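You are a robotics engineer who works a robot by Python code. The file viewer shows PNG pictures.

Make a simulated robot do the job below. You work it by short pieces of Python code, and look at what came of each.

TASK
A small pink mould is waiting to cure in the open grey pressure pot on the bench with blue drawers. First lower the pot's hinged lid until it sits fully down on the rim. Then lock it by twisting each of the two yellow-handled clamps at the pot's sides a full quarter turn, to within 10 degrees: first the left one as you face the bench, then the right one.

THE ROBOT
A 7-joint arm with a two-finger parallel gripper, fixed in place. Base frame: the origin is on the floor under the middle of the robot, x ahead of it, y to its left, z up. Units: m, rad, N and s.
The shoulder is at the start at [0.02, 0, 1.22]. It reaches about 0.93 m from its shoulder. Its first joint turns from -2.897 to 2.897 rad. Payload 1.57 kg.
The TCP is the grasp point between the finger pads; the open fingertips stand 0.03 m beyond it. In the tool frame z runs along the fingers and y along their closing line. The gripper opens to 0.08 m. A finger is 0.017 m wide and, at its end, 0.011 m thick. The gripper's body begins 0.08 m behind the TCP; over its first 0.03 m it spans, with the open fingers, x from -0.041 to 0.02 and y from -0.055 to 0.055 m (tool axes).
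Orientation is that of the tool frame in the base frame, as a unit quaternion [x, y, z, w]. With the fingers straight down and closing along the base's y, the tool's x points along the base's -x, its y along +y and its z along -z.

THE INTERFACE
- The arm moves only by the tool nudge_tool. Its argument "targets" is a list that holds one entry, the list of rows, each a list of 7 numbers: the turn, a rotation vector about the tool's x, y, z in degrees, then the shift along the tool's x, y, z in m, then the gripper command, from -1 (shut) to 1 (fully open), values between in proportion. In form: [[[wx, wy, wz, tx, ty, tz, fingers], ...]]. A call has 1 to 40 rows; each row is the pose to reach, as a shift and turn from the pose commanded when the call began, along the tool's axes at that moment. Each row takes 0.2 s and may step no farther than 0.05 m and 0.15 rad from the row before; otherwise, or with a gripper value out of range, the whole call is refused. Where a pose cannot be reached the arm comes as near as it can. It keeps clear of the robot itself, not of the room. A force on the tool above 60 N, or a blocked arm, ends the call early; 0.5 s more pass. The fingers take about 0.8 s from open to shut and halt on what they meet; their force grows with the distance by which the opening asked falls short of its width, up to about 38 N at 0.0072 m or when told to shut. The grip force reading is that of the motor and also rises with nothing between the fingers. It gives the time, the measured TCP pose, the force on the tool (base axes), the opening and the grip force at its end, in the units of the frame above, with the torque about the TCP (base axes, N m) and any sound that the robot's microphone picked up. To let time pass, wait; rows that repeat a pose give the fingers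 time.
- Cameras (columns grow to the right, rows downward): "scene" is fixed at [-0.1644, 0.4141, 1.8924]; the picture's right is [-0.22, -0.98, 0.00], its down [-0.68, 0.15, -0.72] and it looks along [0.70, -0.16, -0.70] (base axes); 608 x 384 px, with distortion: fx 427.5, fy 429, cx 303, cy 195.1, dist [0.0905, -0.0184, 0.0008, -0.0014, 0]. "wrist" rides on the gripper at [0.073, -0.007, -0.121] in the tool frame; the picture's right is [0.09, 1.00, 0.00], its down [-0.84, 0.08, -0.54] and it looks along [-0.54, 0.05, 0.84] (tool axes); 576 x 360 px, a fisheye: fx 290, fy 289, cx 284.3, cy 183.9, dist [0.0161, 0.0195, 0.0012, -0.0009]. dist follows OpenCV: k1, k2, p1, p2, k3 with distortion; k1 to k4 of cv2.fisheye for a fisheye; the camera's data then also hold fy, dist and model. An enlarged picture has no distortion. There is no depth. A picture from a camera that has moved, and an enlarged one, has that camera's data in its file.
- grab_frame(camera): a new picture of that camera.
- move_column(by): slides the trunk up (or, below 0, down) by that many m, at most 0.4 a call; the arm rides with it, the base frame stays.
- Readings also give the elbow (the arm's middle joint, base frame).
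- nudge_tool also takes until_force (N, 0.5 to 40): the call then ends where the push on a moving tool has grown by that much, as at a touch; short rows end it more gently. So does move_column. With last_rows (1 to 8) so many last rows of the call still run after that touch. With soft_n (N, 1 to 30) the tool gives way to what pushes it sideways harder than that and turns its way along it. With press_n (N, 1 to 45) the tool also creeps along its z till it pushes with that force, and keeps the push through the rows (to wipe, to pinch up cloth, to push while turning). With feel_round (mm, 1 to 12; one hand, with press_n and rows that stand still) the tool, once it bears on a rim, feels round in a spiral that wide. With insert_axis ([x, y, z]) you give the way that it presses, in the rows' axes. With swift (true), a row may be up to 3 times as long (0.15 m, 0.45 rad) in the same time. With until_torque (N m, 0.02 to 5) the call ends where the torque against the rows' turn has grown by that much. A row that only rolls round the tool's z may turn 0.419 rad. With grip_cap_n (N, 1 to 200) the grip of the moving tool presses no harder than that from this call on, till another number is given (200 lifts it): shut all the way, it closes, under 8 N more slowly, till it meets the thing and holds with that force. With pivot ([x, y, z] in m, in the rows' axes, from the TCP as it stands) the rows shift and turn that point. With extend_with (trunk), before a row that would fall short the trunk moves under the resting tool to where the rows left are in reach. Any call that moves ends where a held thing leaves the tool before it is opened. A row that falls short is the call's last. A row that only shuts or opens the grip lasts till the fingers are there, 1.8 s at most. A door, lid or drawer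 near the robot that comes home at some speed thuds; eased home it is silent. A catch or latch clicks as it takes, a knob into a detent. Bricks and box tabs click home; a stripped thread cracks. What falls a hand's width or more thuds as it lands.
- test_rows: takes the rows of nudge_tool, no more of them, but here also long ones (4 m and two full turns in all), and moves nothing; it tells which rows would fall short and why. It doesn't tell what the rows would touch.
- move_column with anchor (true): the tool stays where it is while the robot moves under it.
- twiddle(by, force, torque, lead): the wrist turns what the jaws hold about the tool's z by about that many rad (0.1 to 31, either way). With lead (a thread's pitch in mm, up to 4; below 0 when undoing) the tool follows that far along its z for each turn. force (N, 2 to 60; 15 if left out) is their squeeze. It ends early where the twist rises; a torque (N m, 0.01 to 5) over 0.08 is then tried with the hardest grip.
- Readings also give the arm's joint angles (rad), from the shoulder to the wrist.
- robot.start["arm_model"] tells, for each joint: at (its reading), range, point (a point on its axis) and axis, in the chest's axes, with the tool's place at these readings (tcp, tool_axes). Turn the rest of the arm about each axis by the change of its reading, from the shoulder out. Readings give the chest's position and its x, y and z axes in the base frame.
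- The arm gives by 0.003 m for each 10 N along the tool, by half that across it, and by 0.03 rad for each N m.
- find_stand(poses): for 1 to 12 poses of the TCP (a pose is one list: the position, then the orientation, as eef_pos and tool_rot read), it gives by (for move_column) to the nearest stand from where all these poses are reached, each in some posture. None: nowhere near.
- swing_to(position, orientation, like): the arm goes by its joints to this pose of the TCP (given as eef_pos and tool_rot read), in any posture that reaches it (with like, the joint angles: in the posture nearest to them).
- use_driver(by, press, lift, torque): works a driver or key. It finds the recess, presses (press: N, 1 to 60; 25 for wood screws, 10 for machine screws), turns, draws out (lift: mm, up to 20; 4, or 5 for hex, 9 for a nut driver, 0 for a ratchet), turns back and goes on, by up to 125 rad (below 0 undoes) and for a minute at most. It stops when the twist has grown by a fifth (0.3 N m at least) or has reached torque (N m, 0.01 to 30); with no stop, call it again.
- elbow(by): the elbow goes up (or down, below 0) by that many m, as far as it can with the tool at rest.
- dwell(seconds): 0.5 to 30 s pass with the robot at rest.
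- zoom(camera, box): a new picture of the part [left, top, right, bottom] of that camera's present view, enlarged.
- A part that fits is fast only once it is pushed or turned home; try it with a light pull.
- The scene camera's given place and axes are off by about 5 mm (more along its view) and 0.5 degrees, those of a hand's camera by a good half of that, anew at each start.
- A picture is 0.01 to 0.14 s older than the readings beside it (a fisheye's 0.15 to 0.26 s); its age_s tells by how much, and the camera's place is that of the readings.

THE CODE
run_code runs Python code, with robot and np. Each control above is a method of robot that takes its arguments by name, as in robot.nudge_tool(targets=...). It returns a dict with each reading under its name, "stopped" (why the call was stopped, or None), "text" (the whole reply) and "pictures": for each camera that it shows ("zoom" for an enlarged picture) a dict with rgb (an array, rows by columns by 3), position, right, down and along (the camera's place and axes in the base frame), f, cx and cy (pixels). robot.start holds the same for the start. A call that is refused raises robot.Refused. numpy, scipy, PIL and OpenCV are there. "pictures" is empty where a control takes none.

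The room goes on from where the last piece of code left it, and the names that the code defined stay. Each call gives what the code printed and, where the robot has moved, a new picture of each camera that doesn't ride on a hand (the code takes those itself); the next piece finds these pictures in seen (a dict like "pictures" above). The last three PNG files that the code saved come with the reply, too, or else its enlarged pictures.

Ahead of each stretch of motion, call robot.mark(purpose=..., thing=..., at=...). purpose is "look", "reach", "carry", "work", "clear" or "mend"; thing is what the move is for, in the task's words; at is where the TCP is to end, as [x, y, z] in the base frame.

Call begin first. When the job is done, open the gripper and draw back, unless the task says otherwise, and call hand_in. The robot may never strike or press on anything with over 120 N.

Request:
begin()

```text
The code runs in /workdir/runs/start0.
time: 0.0
eef_pos: [0.3302, 0.051, 1.5044]
tool_rot: [0.0, 1.0, 0.001, 0.0]
force: [0.5, 0.1, 0.5]
torque: [0.02, -0.03, 0.02]
finger_gap: 0.0798
grip_force: 0.1
joint angles: [-0.229, -0.08, -0.059, 1.304, -0.005, 1.918, 0.168]
elbow: [0.0285, -0.0012, 1.5817]
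trunk travel left (down, up): [-0.4, 0.08]
chest position: [-0.0002, 0.0001, 1.2203]
chest axes: [[1.0, 0.0, 0.0], [0.0, 1.0, 0.0], [0.0, 0.0, 1.0]]
at 0 s; pictures: scene
```

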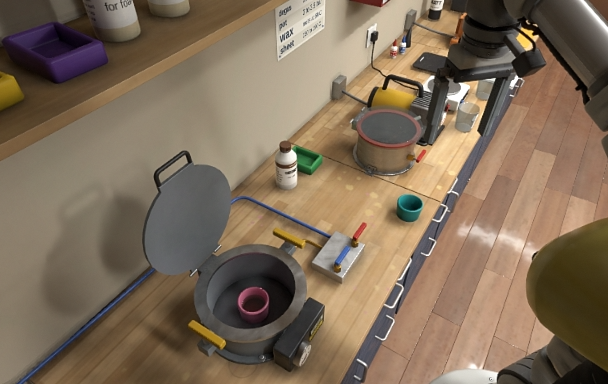

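```python
import numpy as np, cv2
from PIL import Image
print({k:(v if k not in('pictures','text') else None) for k,v in robot.start.items()})
s=robot.start['pictures']['scene']
print({k:v for k,v in s.items() if k!='rgb'})
z=robot.zoom(camera='scene',box=[120,140,380,384])
Image.fromarray(z['pictures']['zoom']['rgb']).save('z1.png')
print({k:v for k,v in z['pictures']['zoom'].items() if k!='rgb'}, z['pictures']['zoom']['rgb'].shape)
w=robot.grab_frame(camera='wrist')
print(w['pictures'].keys())
Image.fromarray(w['pictures']['wrist']['rgb']).save('w.png')
print({k:v for k,v in w['pictures']['wrist'].items() if k!='rgb'})
```

```text
{'stopped': None, 'text': None, 'time': 0.0, 'eef_pos': [0.3302, 0.051, 1.5044], 'tool_rot': [0.0, 1.0, 0.001, 0.0], 'force': [0.5, 0.1, 0.5], 'torque': [0.02, -0.03, 0.02], 'finger_gap': 0.0798, 'grip_force': 0.1, 'joint angles': [-0.229, -0.08, -0.059, 1.304, -0.005, 1.918, 0.168], 'elbow': [0.0285, -0.0012, 1.5817], 'trunk travel left (down, up)': [-0.4, 0.08], 'chest position': [-0.0002, 0.0001, 1.2203], 'chest axes': [[1.0, 0.0, 0.0], [0.0, 1.0, 0.0], [0.0, 0.0, 1.0]], 'pictures': None, 'arm_model': {'at': [-0.22864, -0.07994, -0.05934, 1.30289, -0.00506, 1.91829, 0.16773], 'range': [[-2.86234, 2.86234], [-1.46608, 2.05949], [-2.56563, 2.56563], [0.03491, 2.56563], [-2.86234, 2.86234], [-2.00713, 2.00713], [-3.00197, 3.00197]], 'point': [[0.02, 0.0, -0.14], [0.02, 0.0, 0.0], [0.0116, -0.002, 0.1077], [0.0256, -0.0008, 0.3616], [0.115, 0.0142, 0.4308], [0.3294, 0.0505, 0.5095], [0.3294, 0.0505, 0.4395]], 'axis': [[0.0, 0.0, -1.0], [-0.2267, 0.974, 0.0], [-0.0777, -0.0181, 0.9968], [-0.1686, 0.9857, 0.0047], [0.927, 0.157, 0.3406], [-0.1669, 0.986, 0.0], [0.0, 0.0, -1.0]], 'slides': [False, False, False, False, False, False, False], 'tcp':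 [0.3294, 0.0505, 0.2845], 'tool_axes': [[-1.0, 0.0, 0.0], [0.0, 1.0, 0.0], [0.0, 0.0, -1.0]]}}
{'position': array([-0.1644,  0.4141,  1.8924]), 'right': array([-0.2202, -0.9755,  0.    ]), 'down': array([-0.6814,  0.1538, -0.7156]), 'along': array([ 0.698 , -0.1576, -0.6985]), 'f': 427.5, 'cx': 303.0, 'cy': 195.1, 'fy': 429.0, 'dist': array([ 0.0905, -0.0184,  0.0008, -0.0014,  0.    ]), 'model': 'radial', 'age_s': 0.058}
{'position': array([-0.1644,  0.4141,  1.8924]), 'right': array([-0.2202, -0.9755,  0.    ]), 'down': array([-0.6814,  0.1538, -0.7156]), 'along': array([ 0.698 , -0.1576, -0.6985]), 'f': 685.5, 'cx': 386.5, 'cy': 87.7, 'age_s': 0.058} (384, 608, 3)
dict_keys(['wrist'])
{'position': array([0.2556, 0.0446, 1.6258]), 'right': array([-9.280e-02,  9.956e-01, -6.000e-04]), 'down': array([0.8375, 0.0784, 0.5407]), 'along': array([ 0.5385,  0.0496, -0.8412]), 'f': 290.0, 'cx': 284.3, 'cy': 183.9, 'fy': 289.0, 'dist': array([ 0.0161,  0.0195,  0.0012, -0.0009]), 'model': 'fisheye', 'age_s': 0.232}
at 0 s; pictures: z1.png, w.png
```

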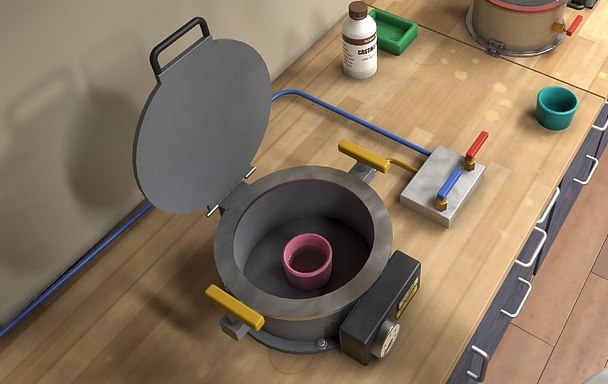

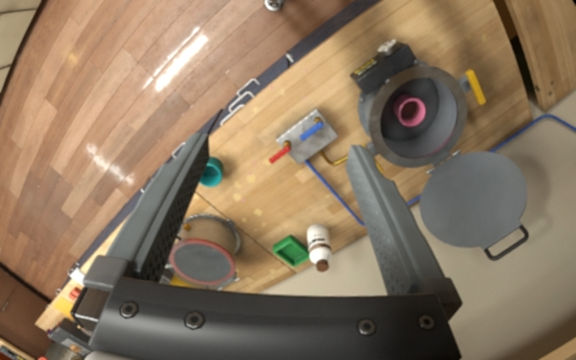

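```python
from scipy.spatial.transform import Rotation as R
def zoom(cam,box,name,up=2):
    z=robot.zoom(camera=cam,box=box)['pictures']['zoom']
    im=Image.fromarray(z['rgb'])
    im.resize((im.width*up,im.height*up),Image.LANCZOS).save(name)
    z['up']=up
    print(name,{k:v for k,v in z.items() if k!='rgb'},z['rgb'].shape)
    return z
def ray(p,u,v):
    up=p.get('up',1)
    u=(u+0.5)/up-0.5; v=(v+0.5)/up-0.5
    fx=p['f'];fy=p.get('fy',fx)
    K=np.array([[fx,0,p['cx']],[0,fy,p['cy']],[0,0,1.]])
    pt=np.array([[[u,v]]],float)
    m=p.get('model')
    if m=='fisheye': x,y=cv2.fisheye.undistortPoints(pt,K,np.array(p['dist']))[0,0]
    elif m=='radial': x,y=cv2.undistortPoints(pt,K,np.array(p['dist']))[0,0]
    else: x,y=(u-p['cx'])/fx,(v-p['cy'])/fy
    d=np.array(p['right'])*x+np.array(p['down'])*y+np.array(p['along'])
    return np.array(p['position']),d/np.linalg.norm(d)
def proj(p,P):
    P=np.atleast_2d(P)-np.array(p['position'])
    C=np.stack([P@p['right'],P@p['down'],P@p['along']],1)
    fx=p['f'];fy=p.get('fy',fx)
    K=np.array([[fx,0,p['cx']],[0,fy,p['cy']],[0,0,1.]])
    m=p.get('model')
    if m=='fisheye': uv=cv2.fisheye.projectPoints(C[None].astype(float),np.zeros(3),np.zeros(3),K,np.array(p['dist']))[0][0]
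    elif m=='radial': uv=cv2.projectPoints(C.astype(float),np.zeros(3),np.zeros(3),K,np.array(p['dist']))[0][:,0]
    else: uv=np.stack([C[:,0]/C[:,2]*fx+p['cx'],C[:,1]/C[:,2]*fy+p['cy']],1)
    up=p.get('up',1)
    return (uv+0.5)*up-0.5
def tri(*rays):
    A=np.zeros((3,3));b=np.zeros(3)
    for o,d in rays:
        M=np.eye(3)-np.outer(d,d);A+=M;b+=M@o
    P=np.linalg.solve(A,b)
    return P,[float(np.linalg.norm(np.cross(P-o,d))) for o,d in rays]
def onz(r,z):
    o,d=r; return o+d*(z-o[2])/d[2]
np.set_printoptions(precision=4,suppress=True)
S1=zoom('scene',[170,215,340,380],'s1.png')
S2=zoom('scene',[120,140,260,290],'s2.png')
W1=zoom('wrist',[335,25,545,265],'w1.png')
```

```text
s1.png {'position': array([-0.1644,  0.4141,  1.8924]), 'right': array([-0.2202, -0.9755,  0.    ]), 'down': array([-0.6814,  0.1538, -0.7156]), 'along': array([ 0.698 , -0.1576, -0.6985]), 'f': 1016.3, 'cx': 416.5, 'cy': -46.7, 'age_s': 0.058, 'up': 2} (384, 608, 3)
s2.png {'position': array([-0.1644,  0.4141,  1.8924]), 'right': array([-0.2202, -0.9755,  0.    ]), 'down': array([-0.6814,  0.1538, -0.7156]), 'along': array([ 0.698 , -0.1576, -0.6985]), 'f': 1103.4, 'cx': 591.1, 'cy': 141.3, 'age_s': 0.058, 'up': 2} (384, 608, 3)
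w1.png {'position': array([0.2556, 0.0446, 1.6258]), 'right': array([-0.0928,  0.9956, -0.0006]), 'down': array([0.8375, 0.0784, 0.5407]), 'along': array([ 0.5385,  0.0496, -0.8412]), 'f': 468.7, 'cx': -76.0, 'cy': 393.9, 'age_s': 0.232, 'up': 2} (576, 576, 3)
at 0 s; pictures: s1.png, s2.png, w1.png
```

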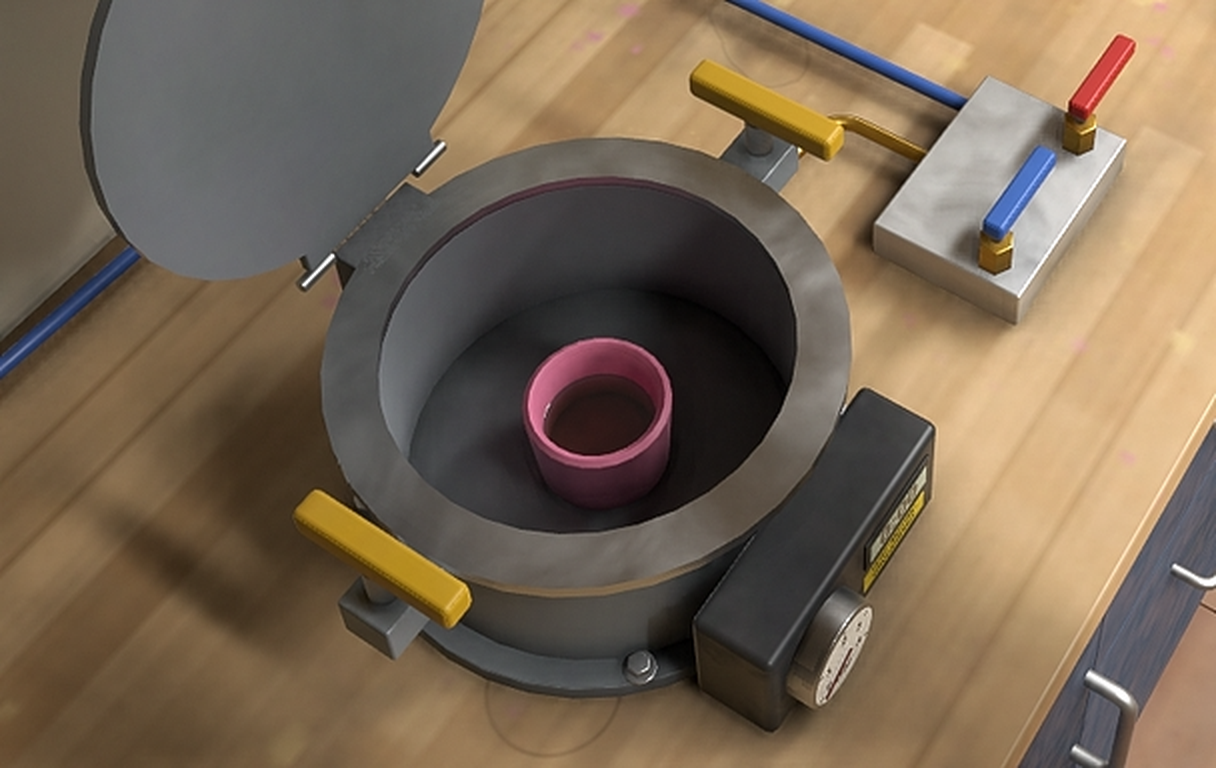

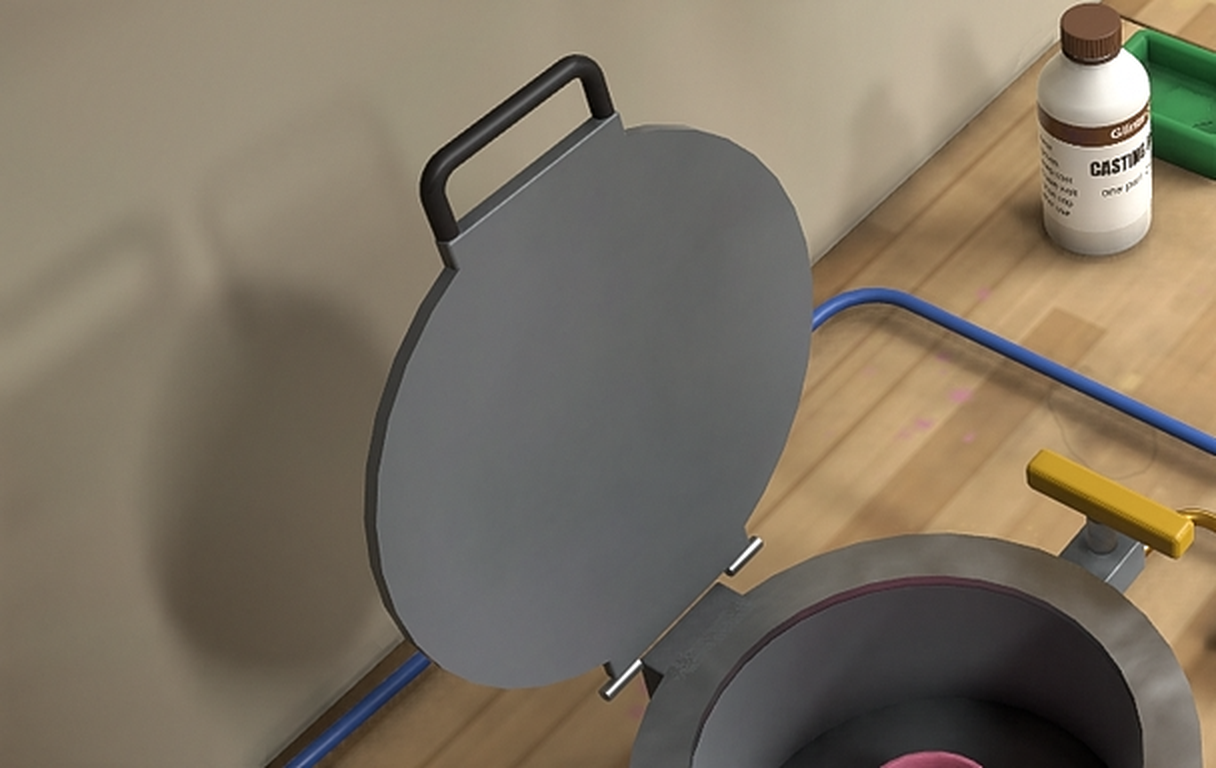

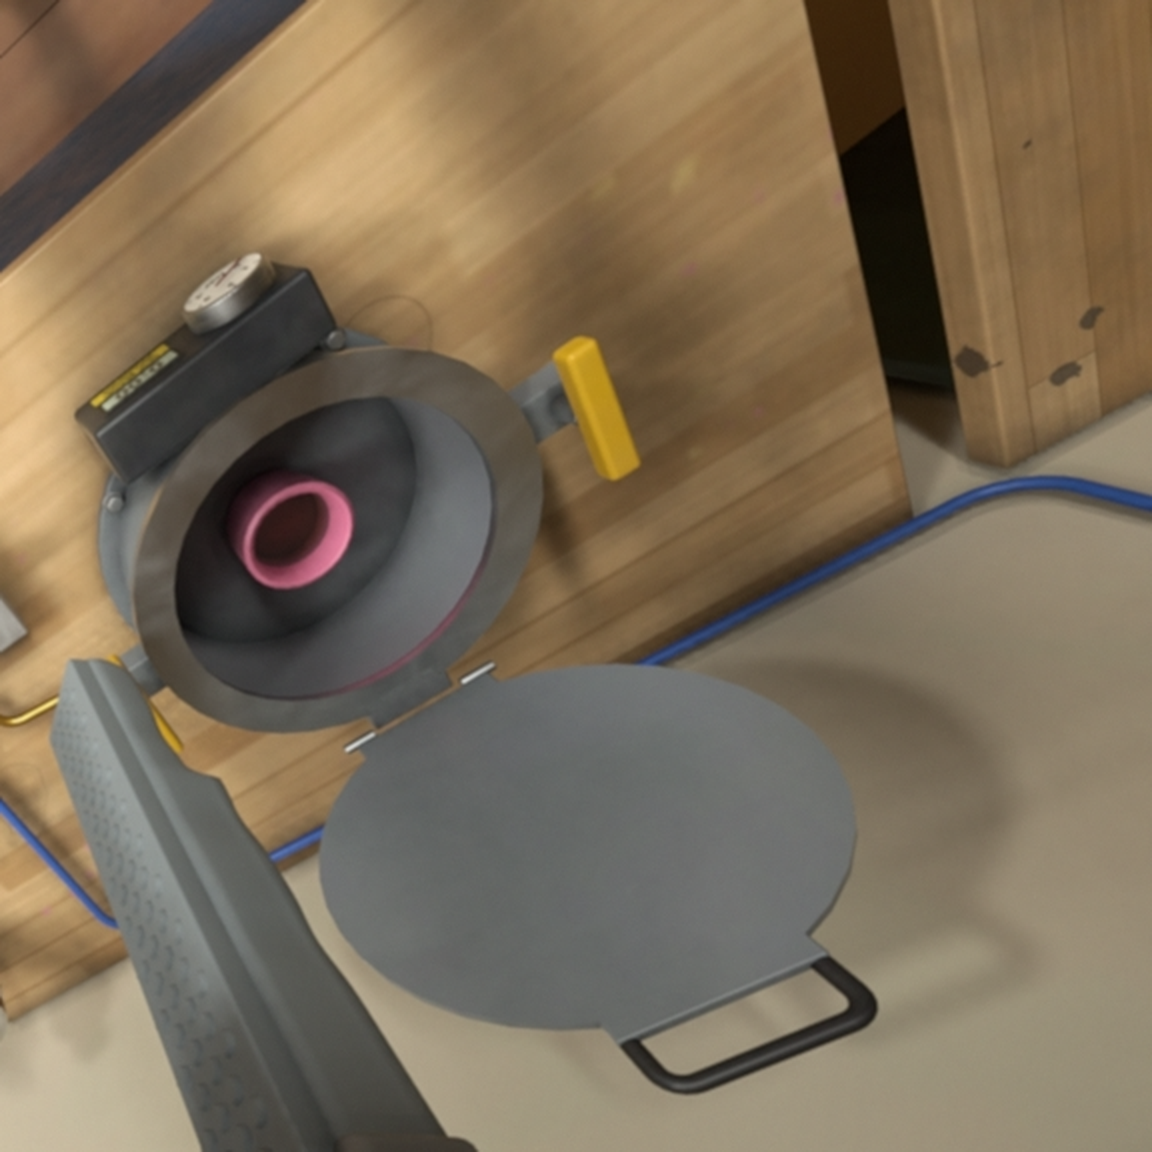

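```python
pts={
'pinL':((S1,302,286),(W1,493,665)),
'pinR':((S1,443,144),(W1,347,750)),
'legL':((S2,447,238),(W1,820,960)),
'legR':((S2,603,115),(W1,630,1043)),
'corL':((S2,433,175),(W1,866,1010)),
'corR':((S2,580,65),(W1,685,1083)),
'clL_front':((S1,457,597),(W1,578,350)),
'clL_back':((S1,305,502),(W1,622,468)),
'mould':((S1,598,402),(W1,298,533)),
'bolt':((S1,641,662),(W1,336,340)),
'tabL':((S2,458,268),(W1,808,935)),
'tabR':((S2,624,129),(W1,603,1027)),
}
P={}
for k,v in pts.items():
    P[k],e=tri(*[ray(*a) for a in v]); print(k,P[k],np.round(e,4))
for a,b in [('pinL','pinR'),('legL','legR'),('corL','corR'),('clL_back','clL_front'),('tabL','tabR')]:
    d=P[a]-P[b];print(a,b,d,np.linalg.norm(d),np.degrees(np.arctan2(d[1],d[0])),(P[a]+P[b])/2)
```

```text
pinL [0.5112 0.5489 0.9933] [0.0032 0.0032]
pinR [0.5911 0.4678 0.9945] [0.0028 0.0028]
legL [0.5376 0.561  1.2779] [0.0024 0.0024]
legR [0.602  0.4964 1.279 ] [0.0019 0.0019]
corL [0.542  0.5597 1.3078] [0.0025 0.0025]
corR [0.5973 0.5004 1.31  ] [0.0025 0.0025]
clL_front [0.2998 0.4812 1.024 ] [0.0041 0.0041]
clL_back [0.3633 0.5465 1.0214] [0.0053 0.0053]
mould [0.4466 0.404  0.9293] [0.0043 0.0043]
bolt [0.3186 0.4036 0.8861] [0.0035 0.0035]
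tabL [0.5302 0.5589 1.2676] [0.0024 0.0024]
tabR [0.6024 0.4891 1.2687] [0.0025 0.0025]
pinL pinR [-0.0799  0.0811 -0.0011] 0.11384872830621659 134.55094026711967 [0.5511 0.5083 0.9939]
legL legR [-0.0643  0.0646 -0.0011] 0.09114090473558512 134.88442204143053 [0.5698 0.5287 1.2784]
corL corR [-0.0552  0.0594 -0.0022] 0.08112241078346673 132.92630460299907 [0.5697 0.5301 1.3089]
clL_back clL_front [ 0.0636  0.0653 -0.0026] 0.09114880634963642 45.76427806267801 [0.3316 0.5138 1.0227]
tabL tabR [-0.0722  0.0698 -0.0011] 0.10039686442170494 135.96948299615573 [0.5663 0.524  1.2681]
at 0 s; pictures: none, as the robot has not moved
```

```python
S3=zoom('scene',[0,0,340,215],'s3.png')
S0=zoom('scene',[0,0,608,384],'s0.png')
w=robot.grab_frame(camera='wrist')['pictures']['wrist']; w['up']=2; W0=w
Image.fromarray(w['rgb']).resize((1152,720),Image.LANCZOS).save('w0.png')
```

```text
s3.png {'position': array([-0.1644,  0.4141,  1.8924]), 'right': array([-0.2202, -0.9755,  0.    ]), 'down': array([-0.6814,  0.1538, -0.7156]), 'along': array([ 0.698 , -0.1576, -0.6985]), 'f': 777.9, 'cx': 535.0, 'cy': 347.9, 'age_s': 0.058, 'up': 2} (384, 608, 3)
s0.png {'position': array([-0.1644,  0.4141,  1.8924]), 'right': array([-0.2202, -0.9755,  0.    ]), 'down': array([-0.6814,  0.1538, -0.7156]), 'along': array([ 0.698 , -0.1576, -0.6985]), 'f': 436.2, 'cx': 302.2, 'cy': 195.1, 'age_s': 0.058, 'up': 2} (384, 608, 3)
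at 0 s; pictures: s3.png, s0.png, w0.png
```

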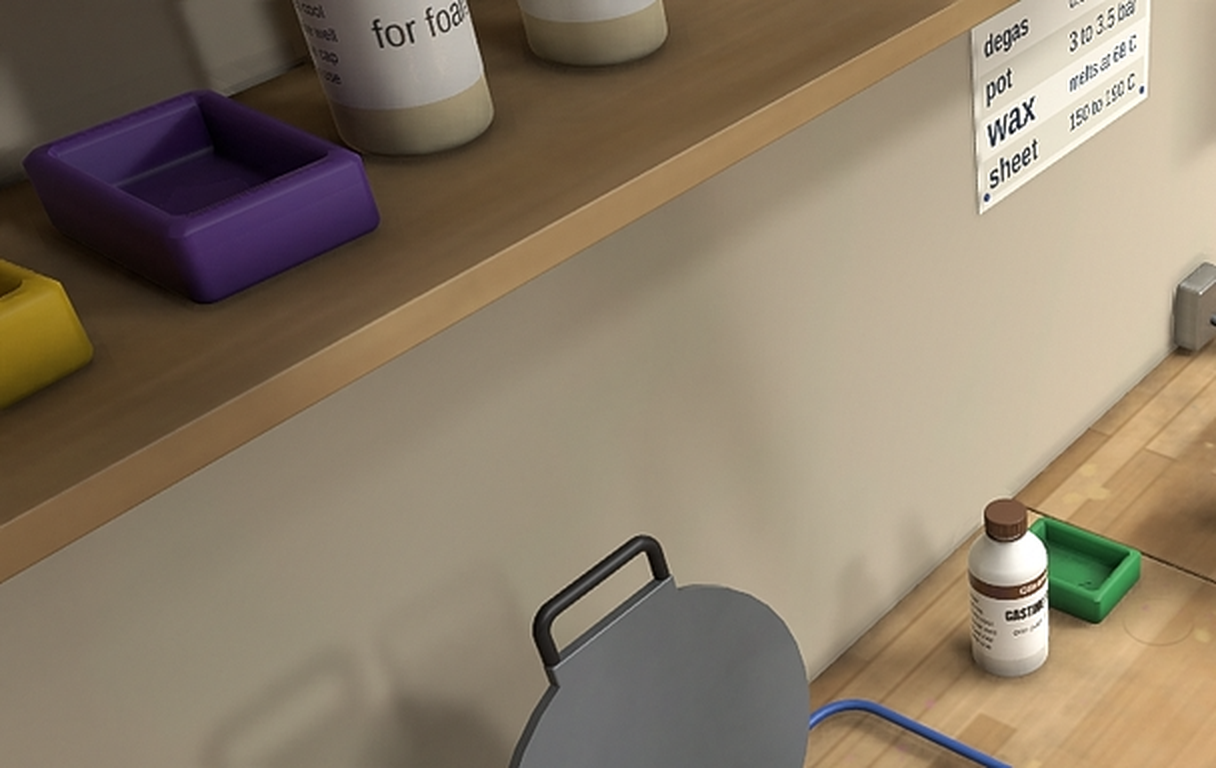

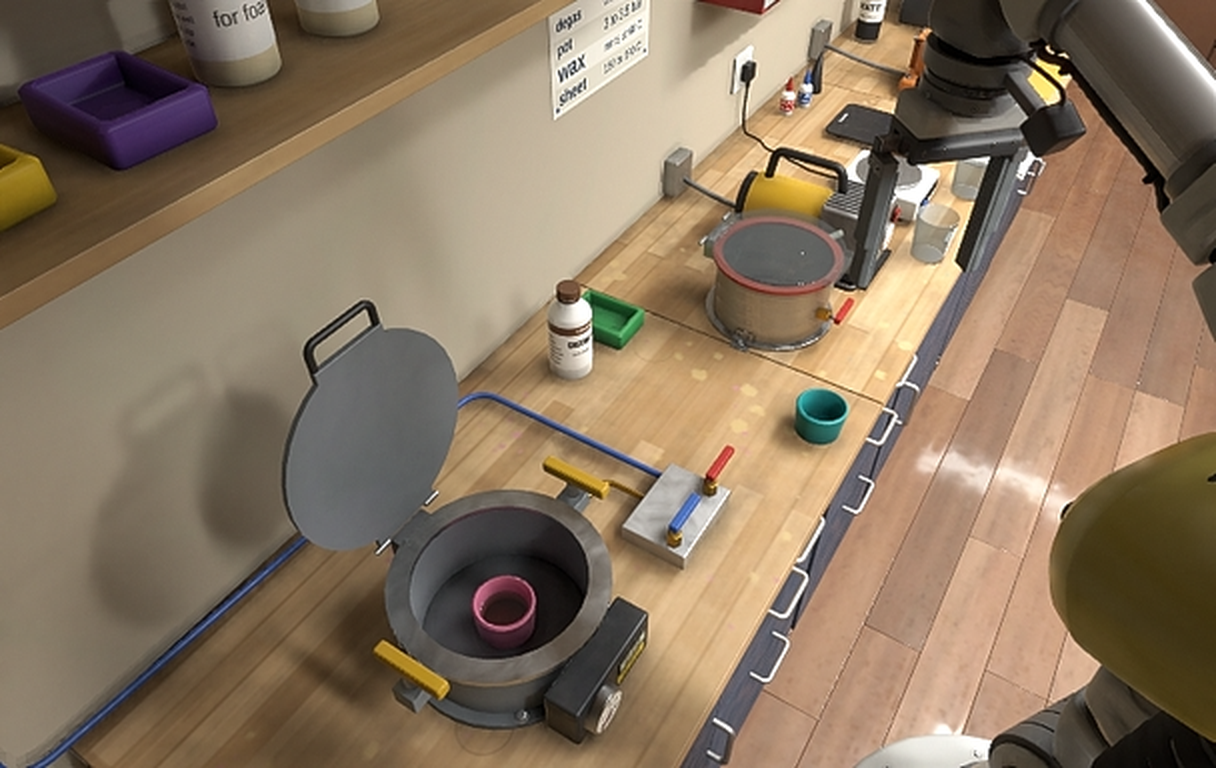

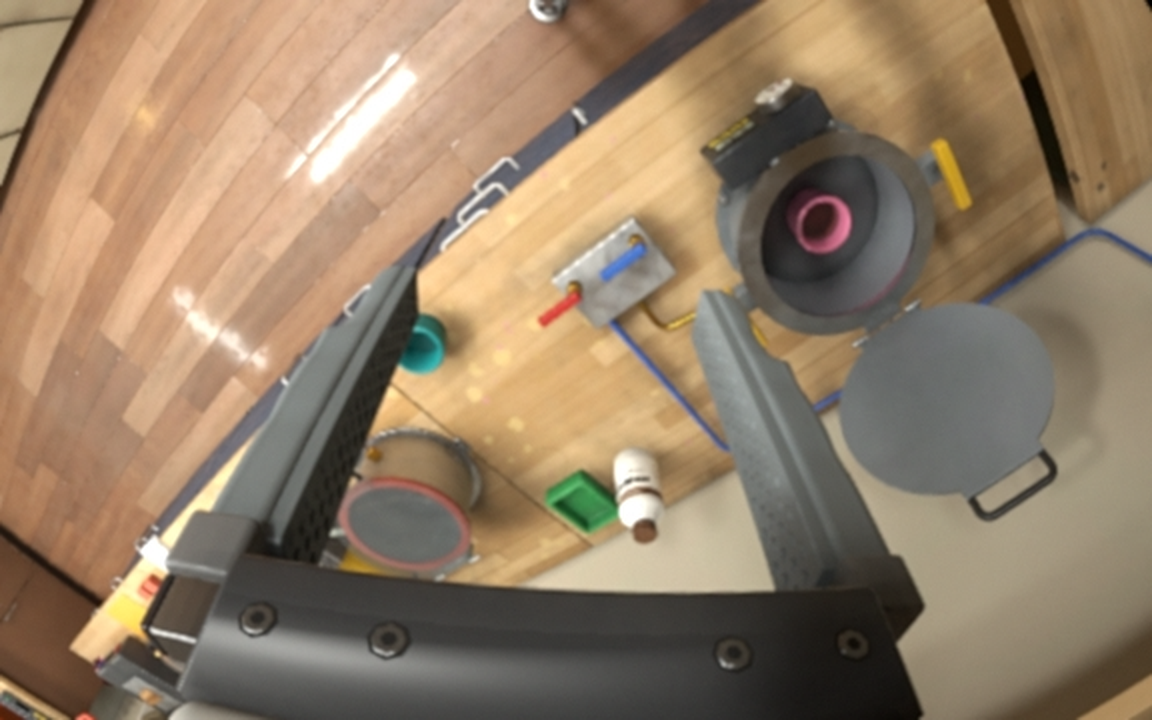

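```python
U=np.array([1,1,0])/2**.5; L=np.array([-1,1,0])/2**.5; Z=np.array([0,0,1.])
B=np.stack([U,L,Z])
def b(P): return B@P
for k in P: print(k,b(P[k]))
more={'boxFR':((S1,932,428),(W1,78,413)),'boxFL':((S1,772,668),(W1,306,270)),'boxBL':((S1,697,620),(W1,336,325)),
'benchcorner':((S0,72,748),(W0,1062,235)),'bottlecap':((S0,568,288),(W0,645,533)),
'redtip':((S0,731,450),(W0,542,321)),'seamback':((S0,578,284),(W0,593,544))}
for k,v in more.items():
    P[k],e=tri(*[ray(*a) for a in v]); print(k,P[k],b(P[k]),np.round(e,4))
zb=0.872
for uv in [(470,372),(655,207),(210,625)]: print('wall',b(onz(ray(S0,*uv),zb)))
for uv in [(673,768),(800,530),(885,402)]: print('front',b(onz(ray(S0,*uv),zb)))
# shelf lower front edge in (u,z) plane
def uz(r): return b(r[0])[[0,2]],b(r[1])[[0,2]]
for name,rs in [('low',[ray(S3,0,582),ray(S3,500,297),ray(S3,1000,10)]),('top',[ray(S3,0,525),ray(S3,500,255),ray(S3,950,3)]),('back',[ray(S3,290,70),ray(S3,10,185)]),('wr',[ray(W0,1085,716),ray(W0,1150,676)])]:
    for r in rs:
        o,d=uz(r); print(name,o,d[1]/d[0],[round(o[1]+d[1]/d[0]*(u-o[0]),3) for u in (0.6,0.65,0.7,0.75,0.9)])
```

```text
pinL [0.7496 0.0266 0.9933]
pinR [ 0.7487 -0.0872  0.9945]
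legL [0.7769 0.0165 1.2779]
legR [ 0.7767 -0.0746  1.279 ]
corL [0.7791 0.0125 1.3078]
corR [ 0.7762 -0.0685  1.31  ]
clL_front [0.5522 0.1283 1.024 ]
clL_back [0.6433 0.1295 1.0214]
mould [ 0.6015 -0.0301  0.9293]
bolt [0.5106 0.0601 0.8861]
tabL [0.7701 0.0203 1.2676]
tabR [ 0.7718 -0.0801  1.2687]
boxFR [0.3837 0.226  0.9308] [ 0.4311 -0.1115  0.9308] [0.0127 0.0127]
boxFL [0.276  0.3428 0.9402] [0.4375 0.0472 0.9402] [0.0031 0.0031]
boxBL [0.3058 0.3735 0.9427] [0.4803 0.0479 0.9427] [0.0042 0.0042]
benchcorner [0.401  0.9286 0.8586] [0.9402 0.373  0.8586] [0.0113 0.0113]
bottlecap [0.9317 0.226  1.0331] [ 0.8186 -0.499   1.0331] [0.0035 0.0035]
redtip [0.6286 0.0433 0.9335] [ 0.4751 -0.4139  0.9335] [0.0025 0.0025]
seamback [1.134  0.173  0.8856] [ 0.9242 -0.6796  0.8856] [0.0002 0.0002]
wall [ 0.9545 -0.3902  0.872 ]
wall [ 0.9442 -1.0066  0.872 ]
wall [0.938  0.1746 0.872 ]
front [0.3332 0.013  0.872 ]
front [ 0.3441 -0.3821  0.872 ]
front [ 0.3291 -0.6994  0.872 ]
low [0.1766 1.8924] -0.6516065092983592 [np.float64(1.616), np.float64(1.584), np.float64(1.551), np.float64(1.519), np.float64(1.421)]
low [0.1766 1.8924] -0.6534295015297591 [np.float64(1.616), np.float64(1.583), np.float64(1.55), np.float64(1.518), np.float64(1.42)]
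low [0.1766 1.8924] -0.6544103766627265 [np.float64(1.615), np.float64(1.583), np.float64(1.55), np.float64(1.517), np.float64(1.419)]
top [0.1766 1.8924] -0.6166557981610873 [np.float64(1.631), np.float64(1.6), np.float64(1.57), np.float64(1.539), np.float64(1.446)]
top [0.1766 1.8924] -0.6209735359818842 [np.float64(1.629), np.float64(1.598), np.float64(1.567), np.float64(1.536), np.float64(1.443)]
top [0.1766 1.8924] -0.6184085209622396 [np.float64(1.631), np.float64(1.6), np.float64(1.569), np.float64(1.538), np.float64(1.445)]
back [0.1766 1.8924] -0.4291132058442799 [np.float64(1.711), np.float64(1.689), np.float64(1.668), np.float64(1.646), np.float64(1.582)]
back [0.1766 1.8924] -0.42858848442326725 [np.float64(1.711), np.float64(1.689), np.float64(1.668), np.float64(1.647), np.float64(1.582)]
wr [0.2123 1.6258] -0.17503555709401722 [np.float64(1.558), np.float64(1.549), np.float64(1.54), np.float64(1.532), np.float64(1.505)]
wr [0.2123 1.6258] -0.17626850260223473 [np.float64(1.557), np.float64(1.549), np.float64(1.54), np.float64(1.531), np.float64(1.505)]
at 0 s; pictures: none, as the robot has not moved
```

```python
S4=zoom('scene',[165,305,266,369],'s4.png')
S5=zoom('scene',[238,208,339,272],'s5.png')
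S6=zoom('scene',[125,138,226,202],'s6.png')
```

```text
s4.png {'position': array([-0.1644,  0.4141,  1.8924]), 'right': array([-0.2202, -0.9755,  0.    ]), 'down': array([-0.6814,  0.1538, -0.7156]), 'along': array([ 0.698 , -0.1576, -0.6985]), 'f': 2613.4, 'cx': 830.2, 'cy': -658.9, 'age_s': 0.058, 'up': 2} (384, 608, 3)
s5.png {'position': array([-0.1644,  0.4141,  1.8924]), 'right': array([-0.2202, -0.9755,  0.    ]), 'down': array([-0.6814,  0.1538, -0.7156]), 'along': array([ 0.698 , -0.1576, -0.6985]), 'f': 2578.8, 'cx': 390.9, 'cy': -77.1, 'age_s': 0.058, 'up': 2} (384, 608, 3)
s6.png {'position': array([-0.1644,  0.4141,  1.8924]), 'right': array([-0.2202, -0.9755,  0.    ]), 'down': array([-0.6814,  0.1538, -0.7156]), 'along': array([ 0.698 , -0.1576, -0.6985]), 'f': 2587.0, 'cx': 1065.6, 'cy': 342.7, 'age_s': 0.058, 'up': 2} (384, 608, 3)
at 0 s; pictures: s4.png, s5.png, s6.png
```

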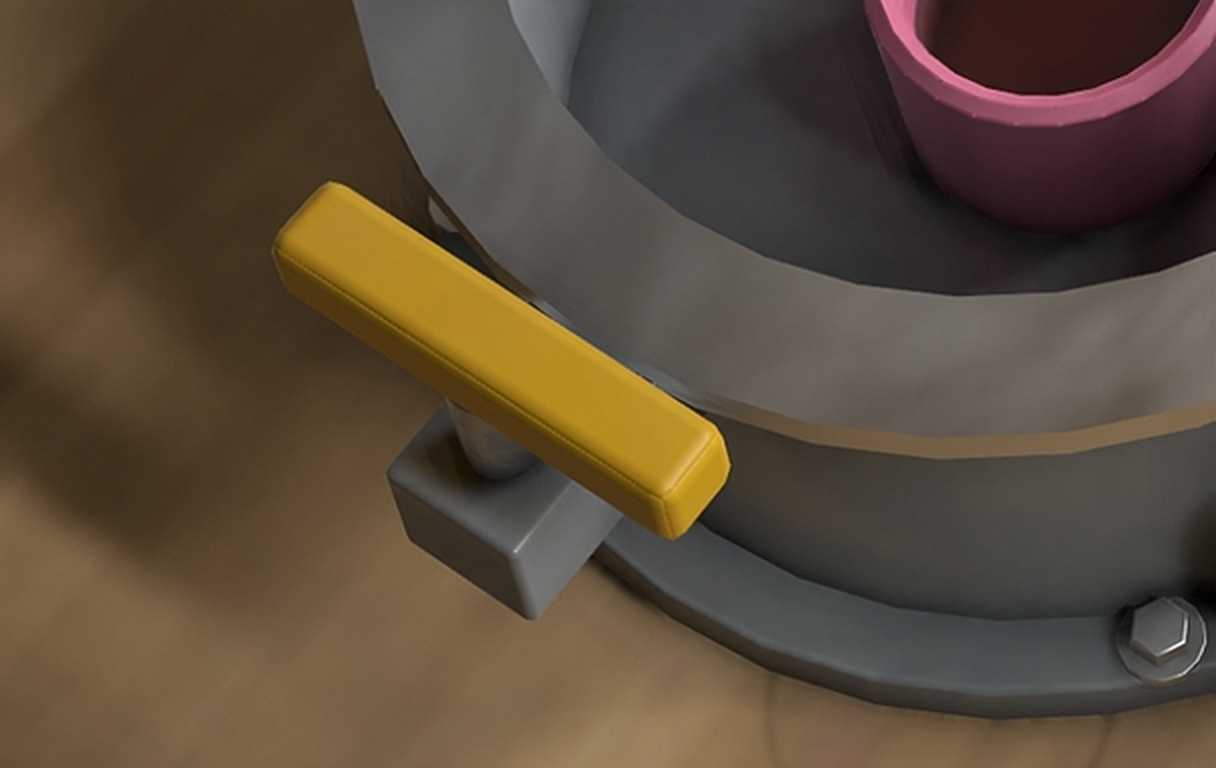

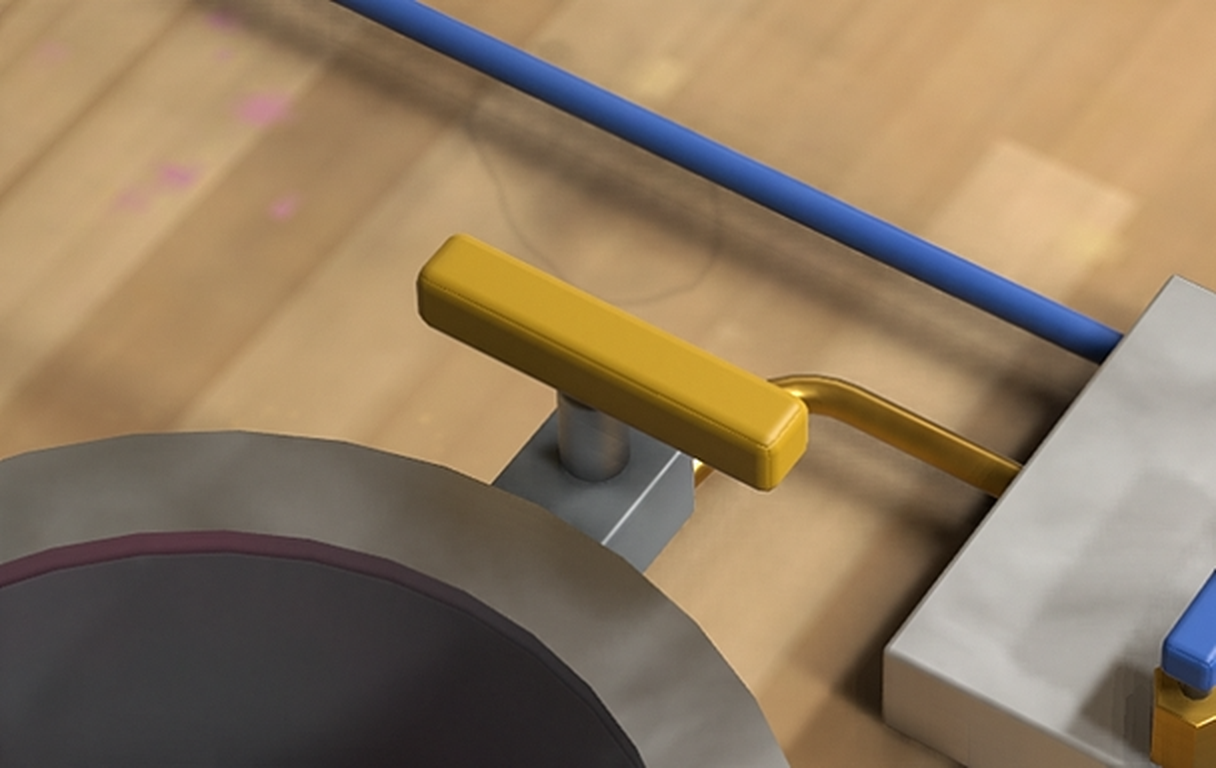

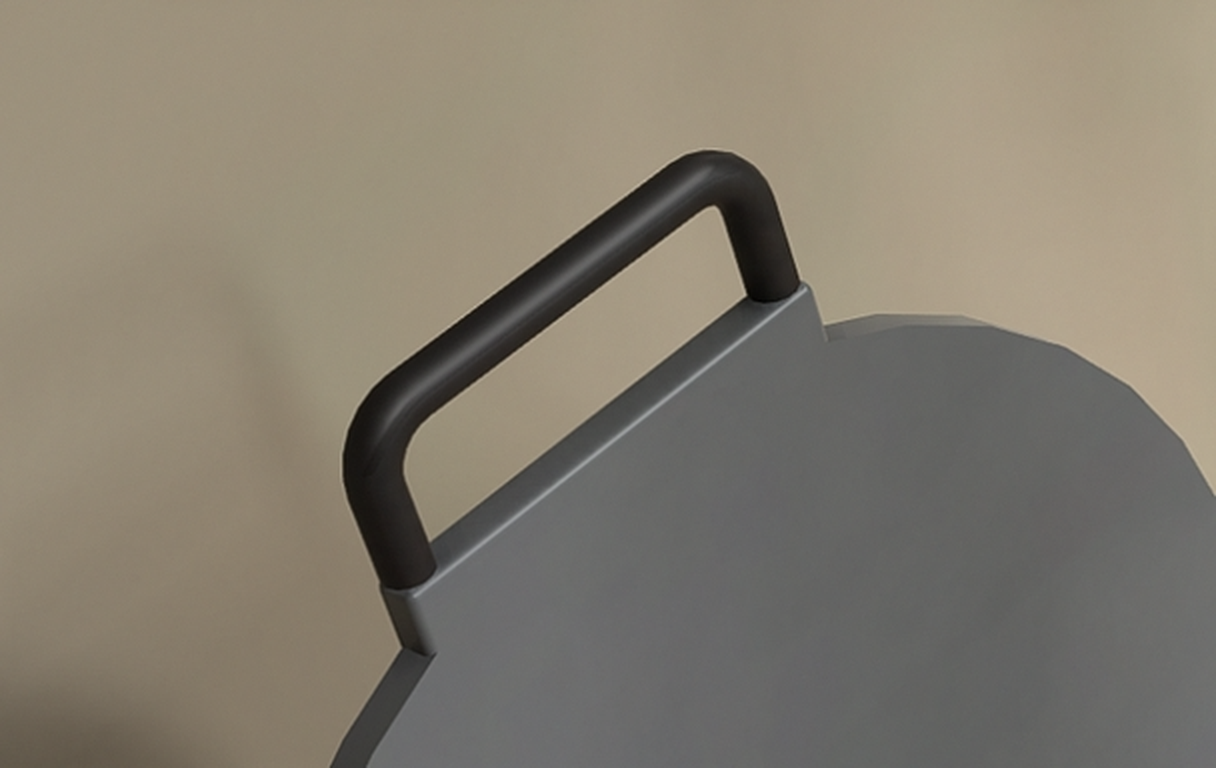

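```python
def w(u,l,z): return u*U+l*L+z*Z
def Rp(p):
    p=np.radians(p); z=np.cos(p)*U-np.sin(p)*Z; x=L; y=np.cross(z,x)
    return R.from_matrix(np.stack([x,y,z],1))
cmd=[np.array(robot.start['eef_pos']),R.from_quat(robot.start['tool_rot'])]
def rows_of(poses,base=None):
    p0,R0=base or cmd
    return [[*np.degrees((R0.inv()*Rr).as_rotvec()).tolist(),*R0.inv().apply(p-p0).tolist(),float(g)] for p,Rr,g in poses]
H=np.array([0.749,0.994]); Rad=0.32; lc=-0.029
def arcpose(phi,p,off=0.010,g=-1):
    Rr=Rp(p); bar=w(H[0]-Rad*np.cos(np.radians(phi)),lc,H[1]+Rad*np.sin(np.radians(phi)))
    return bar-off*Rr.as_matrix()[:,2],Rr,g
for p0,p1 in [(45,45),(45,60),(40,75),(30,90)]:
    a=arcpose(95,p0)
    poses=[(a[0]-0.1*a[1].as_matrix()[:,2],a[1],0),a]+[arcpose(ph,p0+(p1-p0)*(95-ph)/95) for ph in np.linspace(90,0,10)]
    r=robot.test_rows(targets=[rows_of(poses)])
    print(p0,p1,r['text'])
```

```text
45 45 would fall short: row 11, 12 (row 11: joint 4 at its end (1 is at the shoulder); short by 0.042 m and 0.0 rad; the last pose is in reach with the trunk moved by 0.05 m; with extend_with the robot looks for a place from which the rows are in reach)
45 60 every row is in reach
40 75 every row is in reach
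30 90 every row is in reach
at 0 s; pictures: scene
```

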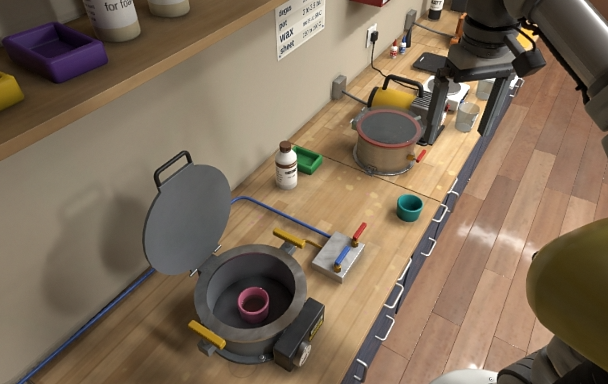

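```python
from scipy.spatial.transform import Slerp
gcmd=[1.0]
def gap2g(x): return 2*x/0.08-1
def show(r):
    print('stopped',r['stopped'],'t',r['time'],'pos',r['eef_pos'],'ulz',b(np.array(r['eef_pos'])),'rot',r['tool_rot'],'\n F(ulz)',b(np.array(r['force'])),'T(ulz)',b(np.array(r['torque'])),'gap',r['finger_gap'],'gf',r['grip_force'],'q',r['joint angles'],'elbow',r['elbow'],'chest',r['chest position'],{k:r[k] for k in r if 'sound' in k})
def go(poses,**kw):
    r=robot.nudge_tool(targets=[rows_of(poses)],**kw)
    if r['stopped'] is None: cmd[0],cmd[1]=np.array(poses[-1][0]),poses[-1][1]
    else: cmd[0],cmd[1]=np.array(r['eef_pos']),R.from_quat(r['tool_rot'])
    gcmd[0]=poses[-1][2]
    show(r); return r
def ease(n):
    t=np.arange(1,n+1)/n; return 0.5-0.5*np.cos(np.pi*t)
def bez(ctrl,s):
    c=[np.array(x,float) for x in ctrl]
    while len(c)>1: c=[(1-s)*c[i]+s*c[i+1] for i in range(len(c)-1)]
    return c[0]
def path(ctrl,R1,g1,n):
    sl=Slerp([0,1],R.concatenate([cmd[1],R1]))
    return [(bez([cmd[0]]+list(ctrl),s),sl(min(s,1)),gcmd[0]+(g1-gcmd[0])*s) for s in ease(n)]
def steps(poses):
    pp=[(cmd[0],cmd[1])]+[(p[0],p[1]) for p in poses]
    return max(np.linalg.norm(pp[i+1][0]-pp[i][0]) for i in range(len(poses))),max((pp[i].__getitem__(1).inv()*pp[i+1][1]).magnitude() for i in range(len(poses)))
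a=arcpose(95,42,0.012); zt=a[1].as_matrix()[:,2]
pre=a[0]-0.085*zt
poses=path([pre-0.08*zt,pre],a[1],gap2g(0.028),18)
print(steps(poses),b(pre),robot.test_rows(targets=[rows_of(poses)])['text'])
robot.mark(purpose='reach',thing="the pot's hinged lid (handle)",at=a[0].tolist())
r=go(poses); print(r['text'])
w_=robot.grab_frame(camera='wrist')['pictures']['wrist']; w_['up']=2; W2=w_
Image.fromarray(w_['rgb']).resize((1152,720),Image.LANCZOS).save('w2.png')
```

```text
(np.float64(0.04987191962567721), 0.09817843112622156) [ 0.7048 -0.029   1.3777] every row is in reach
stopped None t 4.3 pos [0.5177, 0.4783, 1.3773] ulz [ 0.7043 -0.0279  1.3773] rot [0.35, 0.845, 0.374, 0.156] 
 F(ulz) [-0.6364 -0.7778  0.9   ] T(ulz) [-0.0354  0.0071 -0.02  ] gap 0.0282 gf 0.1 q [-0.731, 0.433, 0.042, 1.251, -0.005, 0.625, 1.55] elbow [0.155, 0.1227, 1.5311] chest [-0.0002, -0.0, 1.2203] {}
time: 4.3
eef_pos: [0.5177, 0.4783, 1.3773]
tool_rot: [0.35, 0.845, 0.374, 0.156]
force: [0.1, -1.0, 0.9]
torque: [-0.03, -0.02, -0.02]
finger_gap: 0.0282
grip_force: 0.1
joint angles: [-0.731, 0.433, 0.042, 1.251, -0.005, 0.625, 1.55]
elbow: [0.155, 0.1227, 1.5311]
joints allow a turn about the tool's z of: [1.92, -5.061]
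trunk travel left (down, up): [-0.4, 0.08]
chest position: [-0.0002, -0.0, 1.2203]
chest axes: [[1.0, 0.0, 0.0], [0.0, 1.0, 0.0001], [0.0, -0.0001, 1.0]]
at 4 s; pictures: scene, w2.png
```

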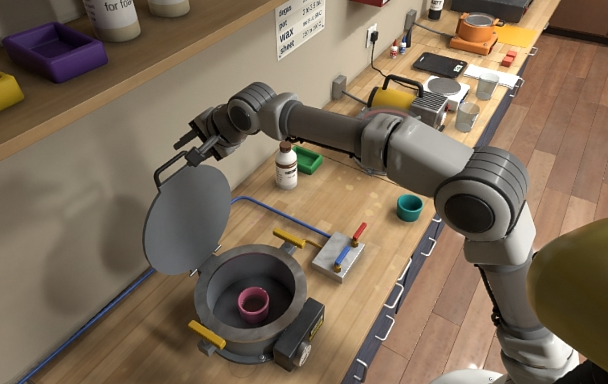

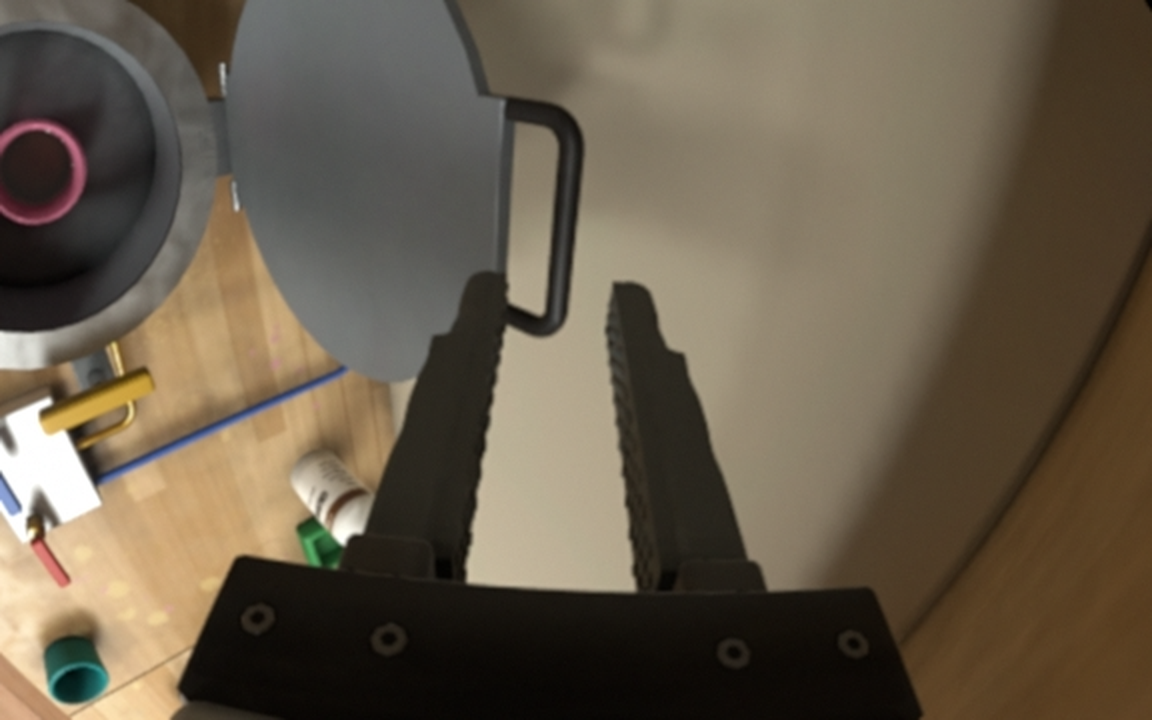

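```python
r2=r
W3=zoom('wrist',[220,25,340,185],'w3.png')
W4=zoom('wrist',[0,10,160,230],'w4.png')
S7=zoom('scene',[140,85,280,195],'s7.png')
```

```text
w3.png {'position': array([0.3996, 0.463 , 1.4541]), 'right': array([0.4082, 0.5381, 0.7375]), 'down': array([ 0.3435, -0.839 ,  0.4221]), 'along': array([ 0.8458,  0.0809, -0.5273]), 'f': 925.5, 'cx': 303.7, 'cy': 572.1, 'age_s': 0.249, 'up': 2} (576, 576, 3)
w4.png {'position': array([0.3996, 0.463 , 1.4541]), 'right': array([0.4082, 0.5381, 0.7375]), 'down': array([ 0.3435, -0.839 ,  0.4221]), 'along': array([ 0.8458,  0.0809, -0.5273]), 'f': 460.0, 'cx': 776.1, 'cy': 469.8, 'age_s': 0.249, 'up': 2} (576, 576, 3)
s7.png {'position': array([-0.1644,  0.4141,  1.8924]), 'right': array([-0.2202, -0.9755,  0.    ]), 'down': array([-0.6814,  0.1538, -0.7156]), 'along': array([ 0.698 , -0.1576, -0.6985]), 'f': 1505.4, 'cx': 627.1, 'cy': 384.2, 'age_s': 0.074, 'up': 2} (384, 608, 3)
at 4 s; pictures: w3.png, w4.png, s7.png
```

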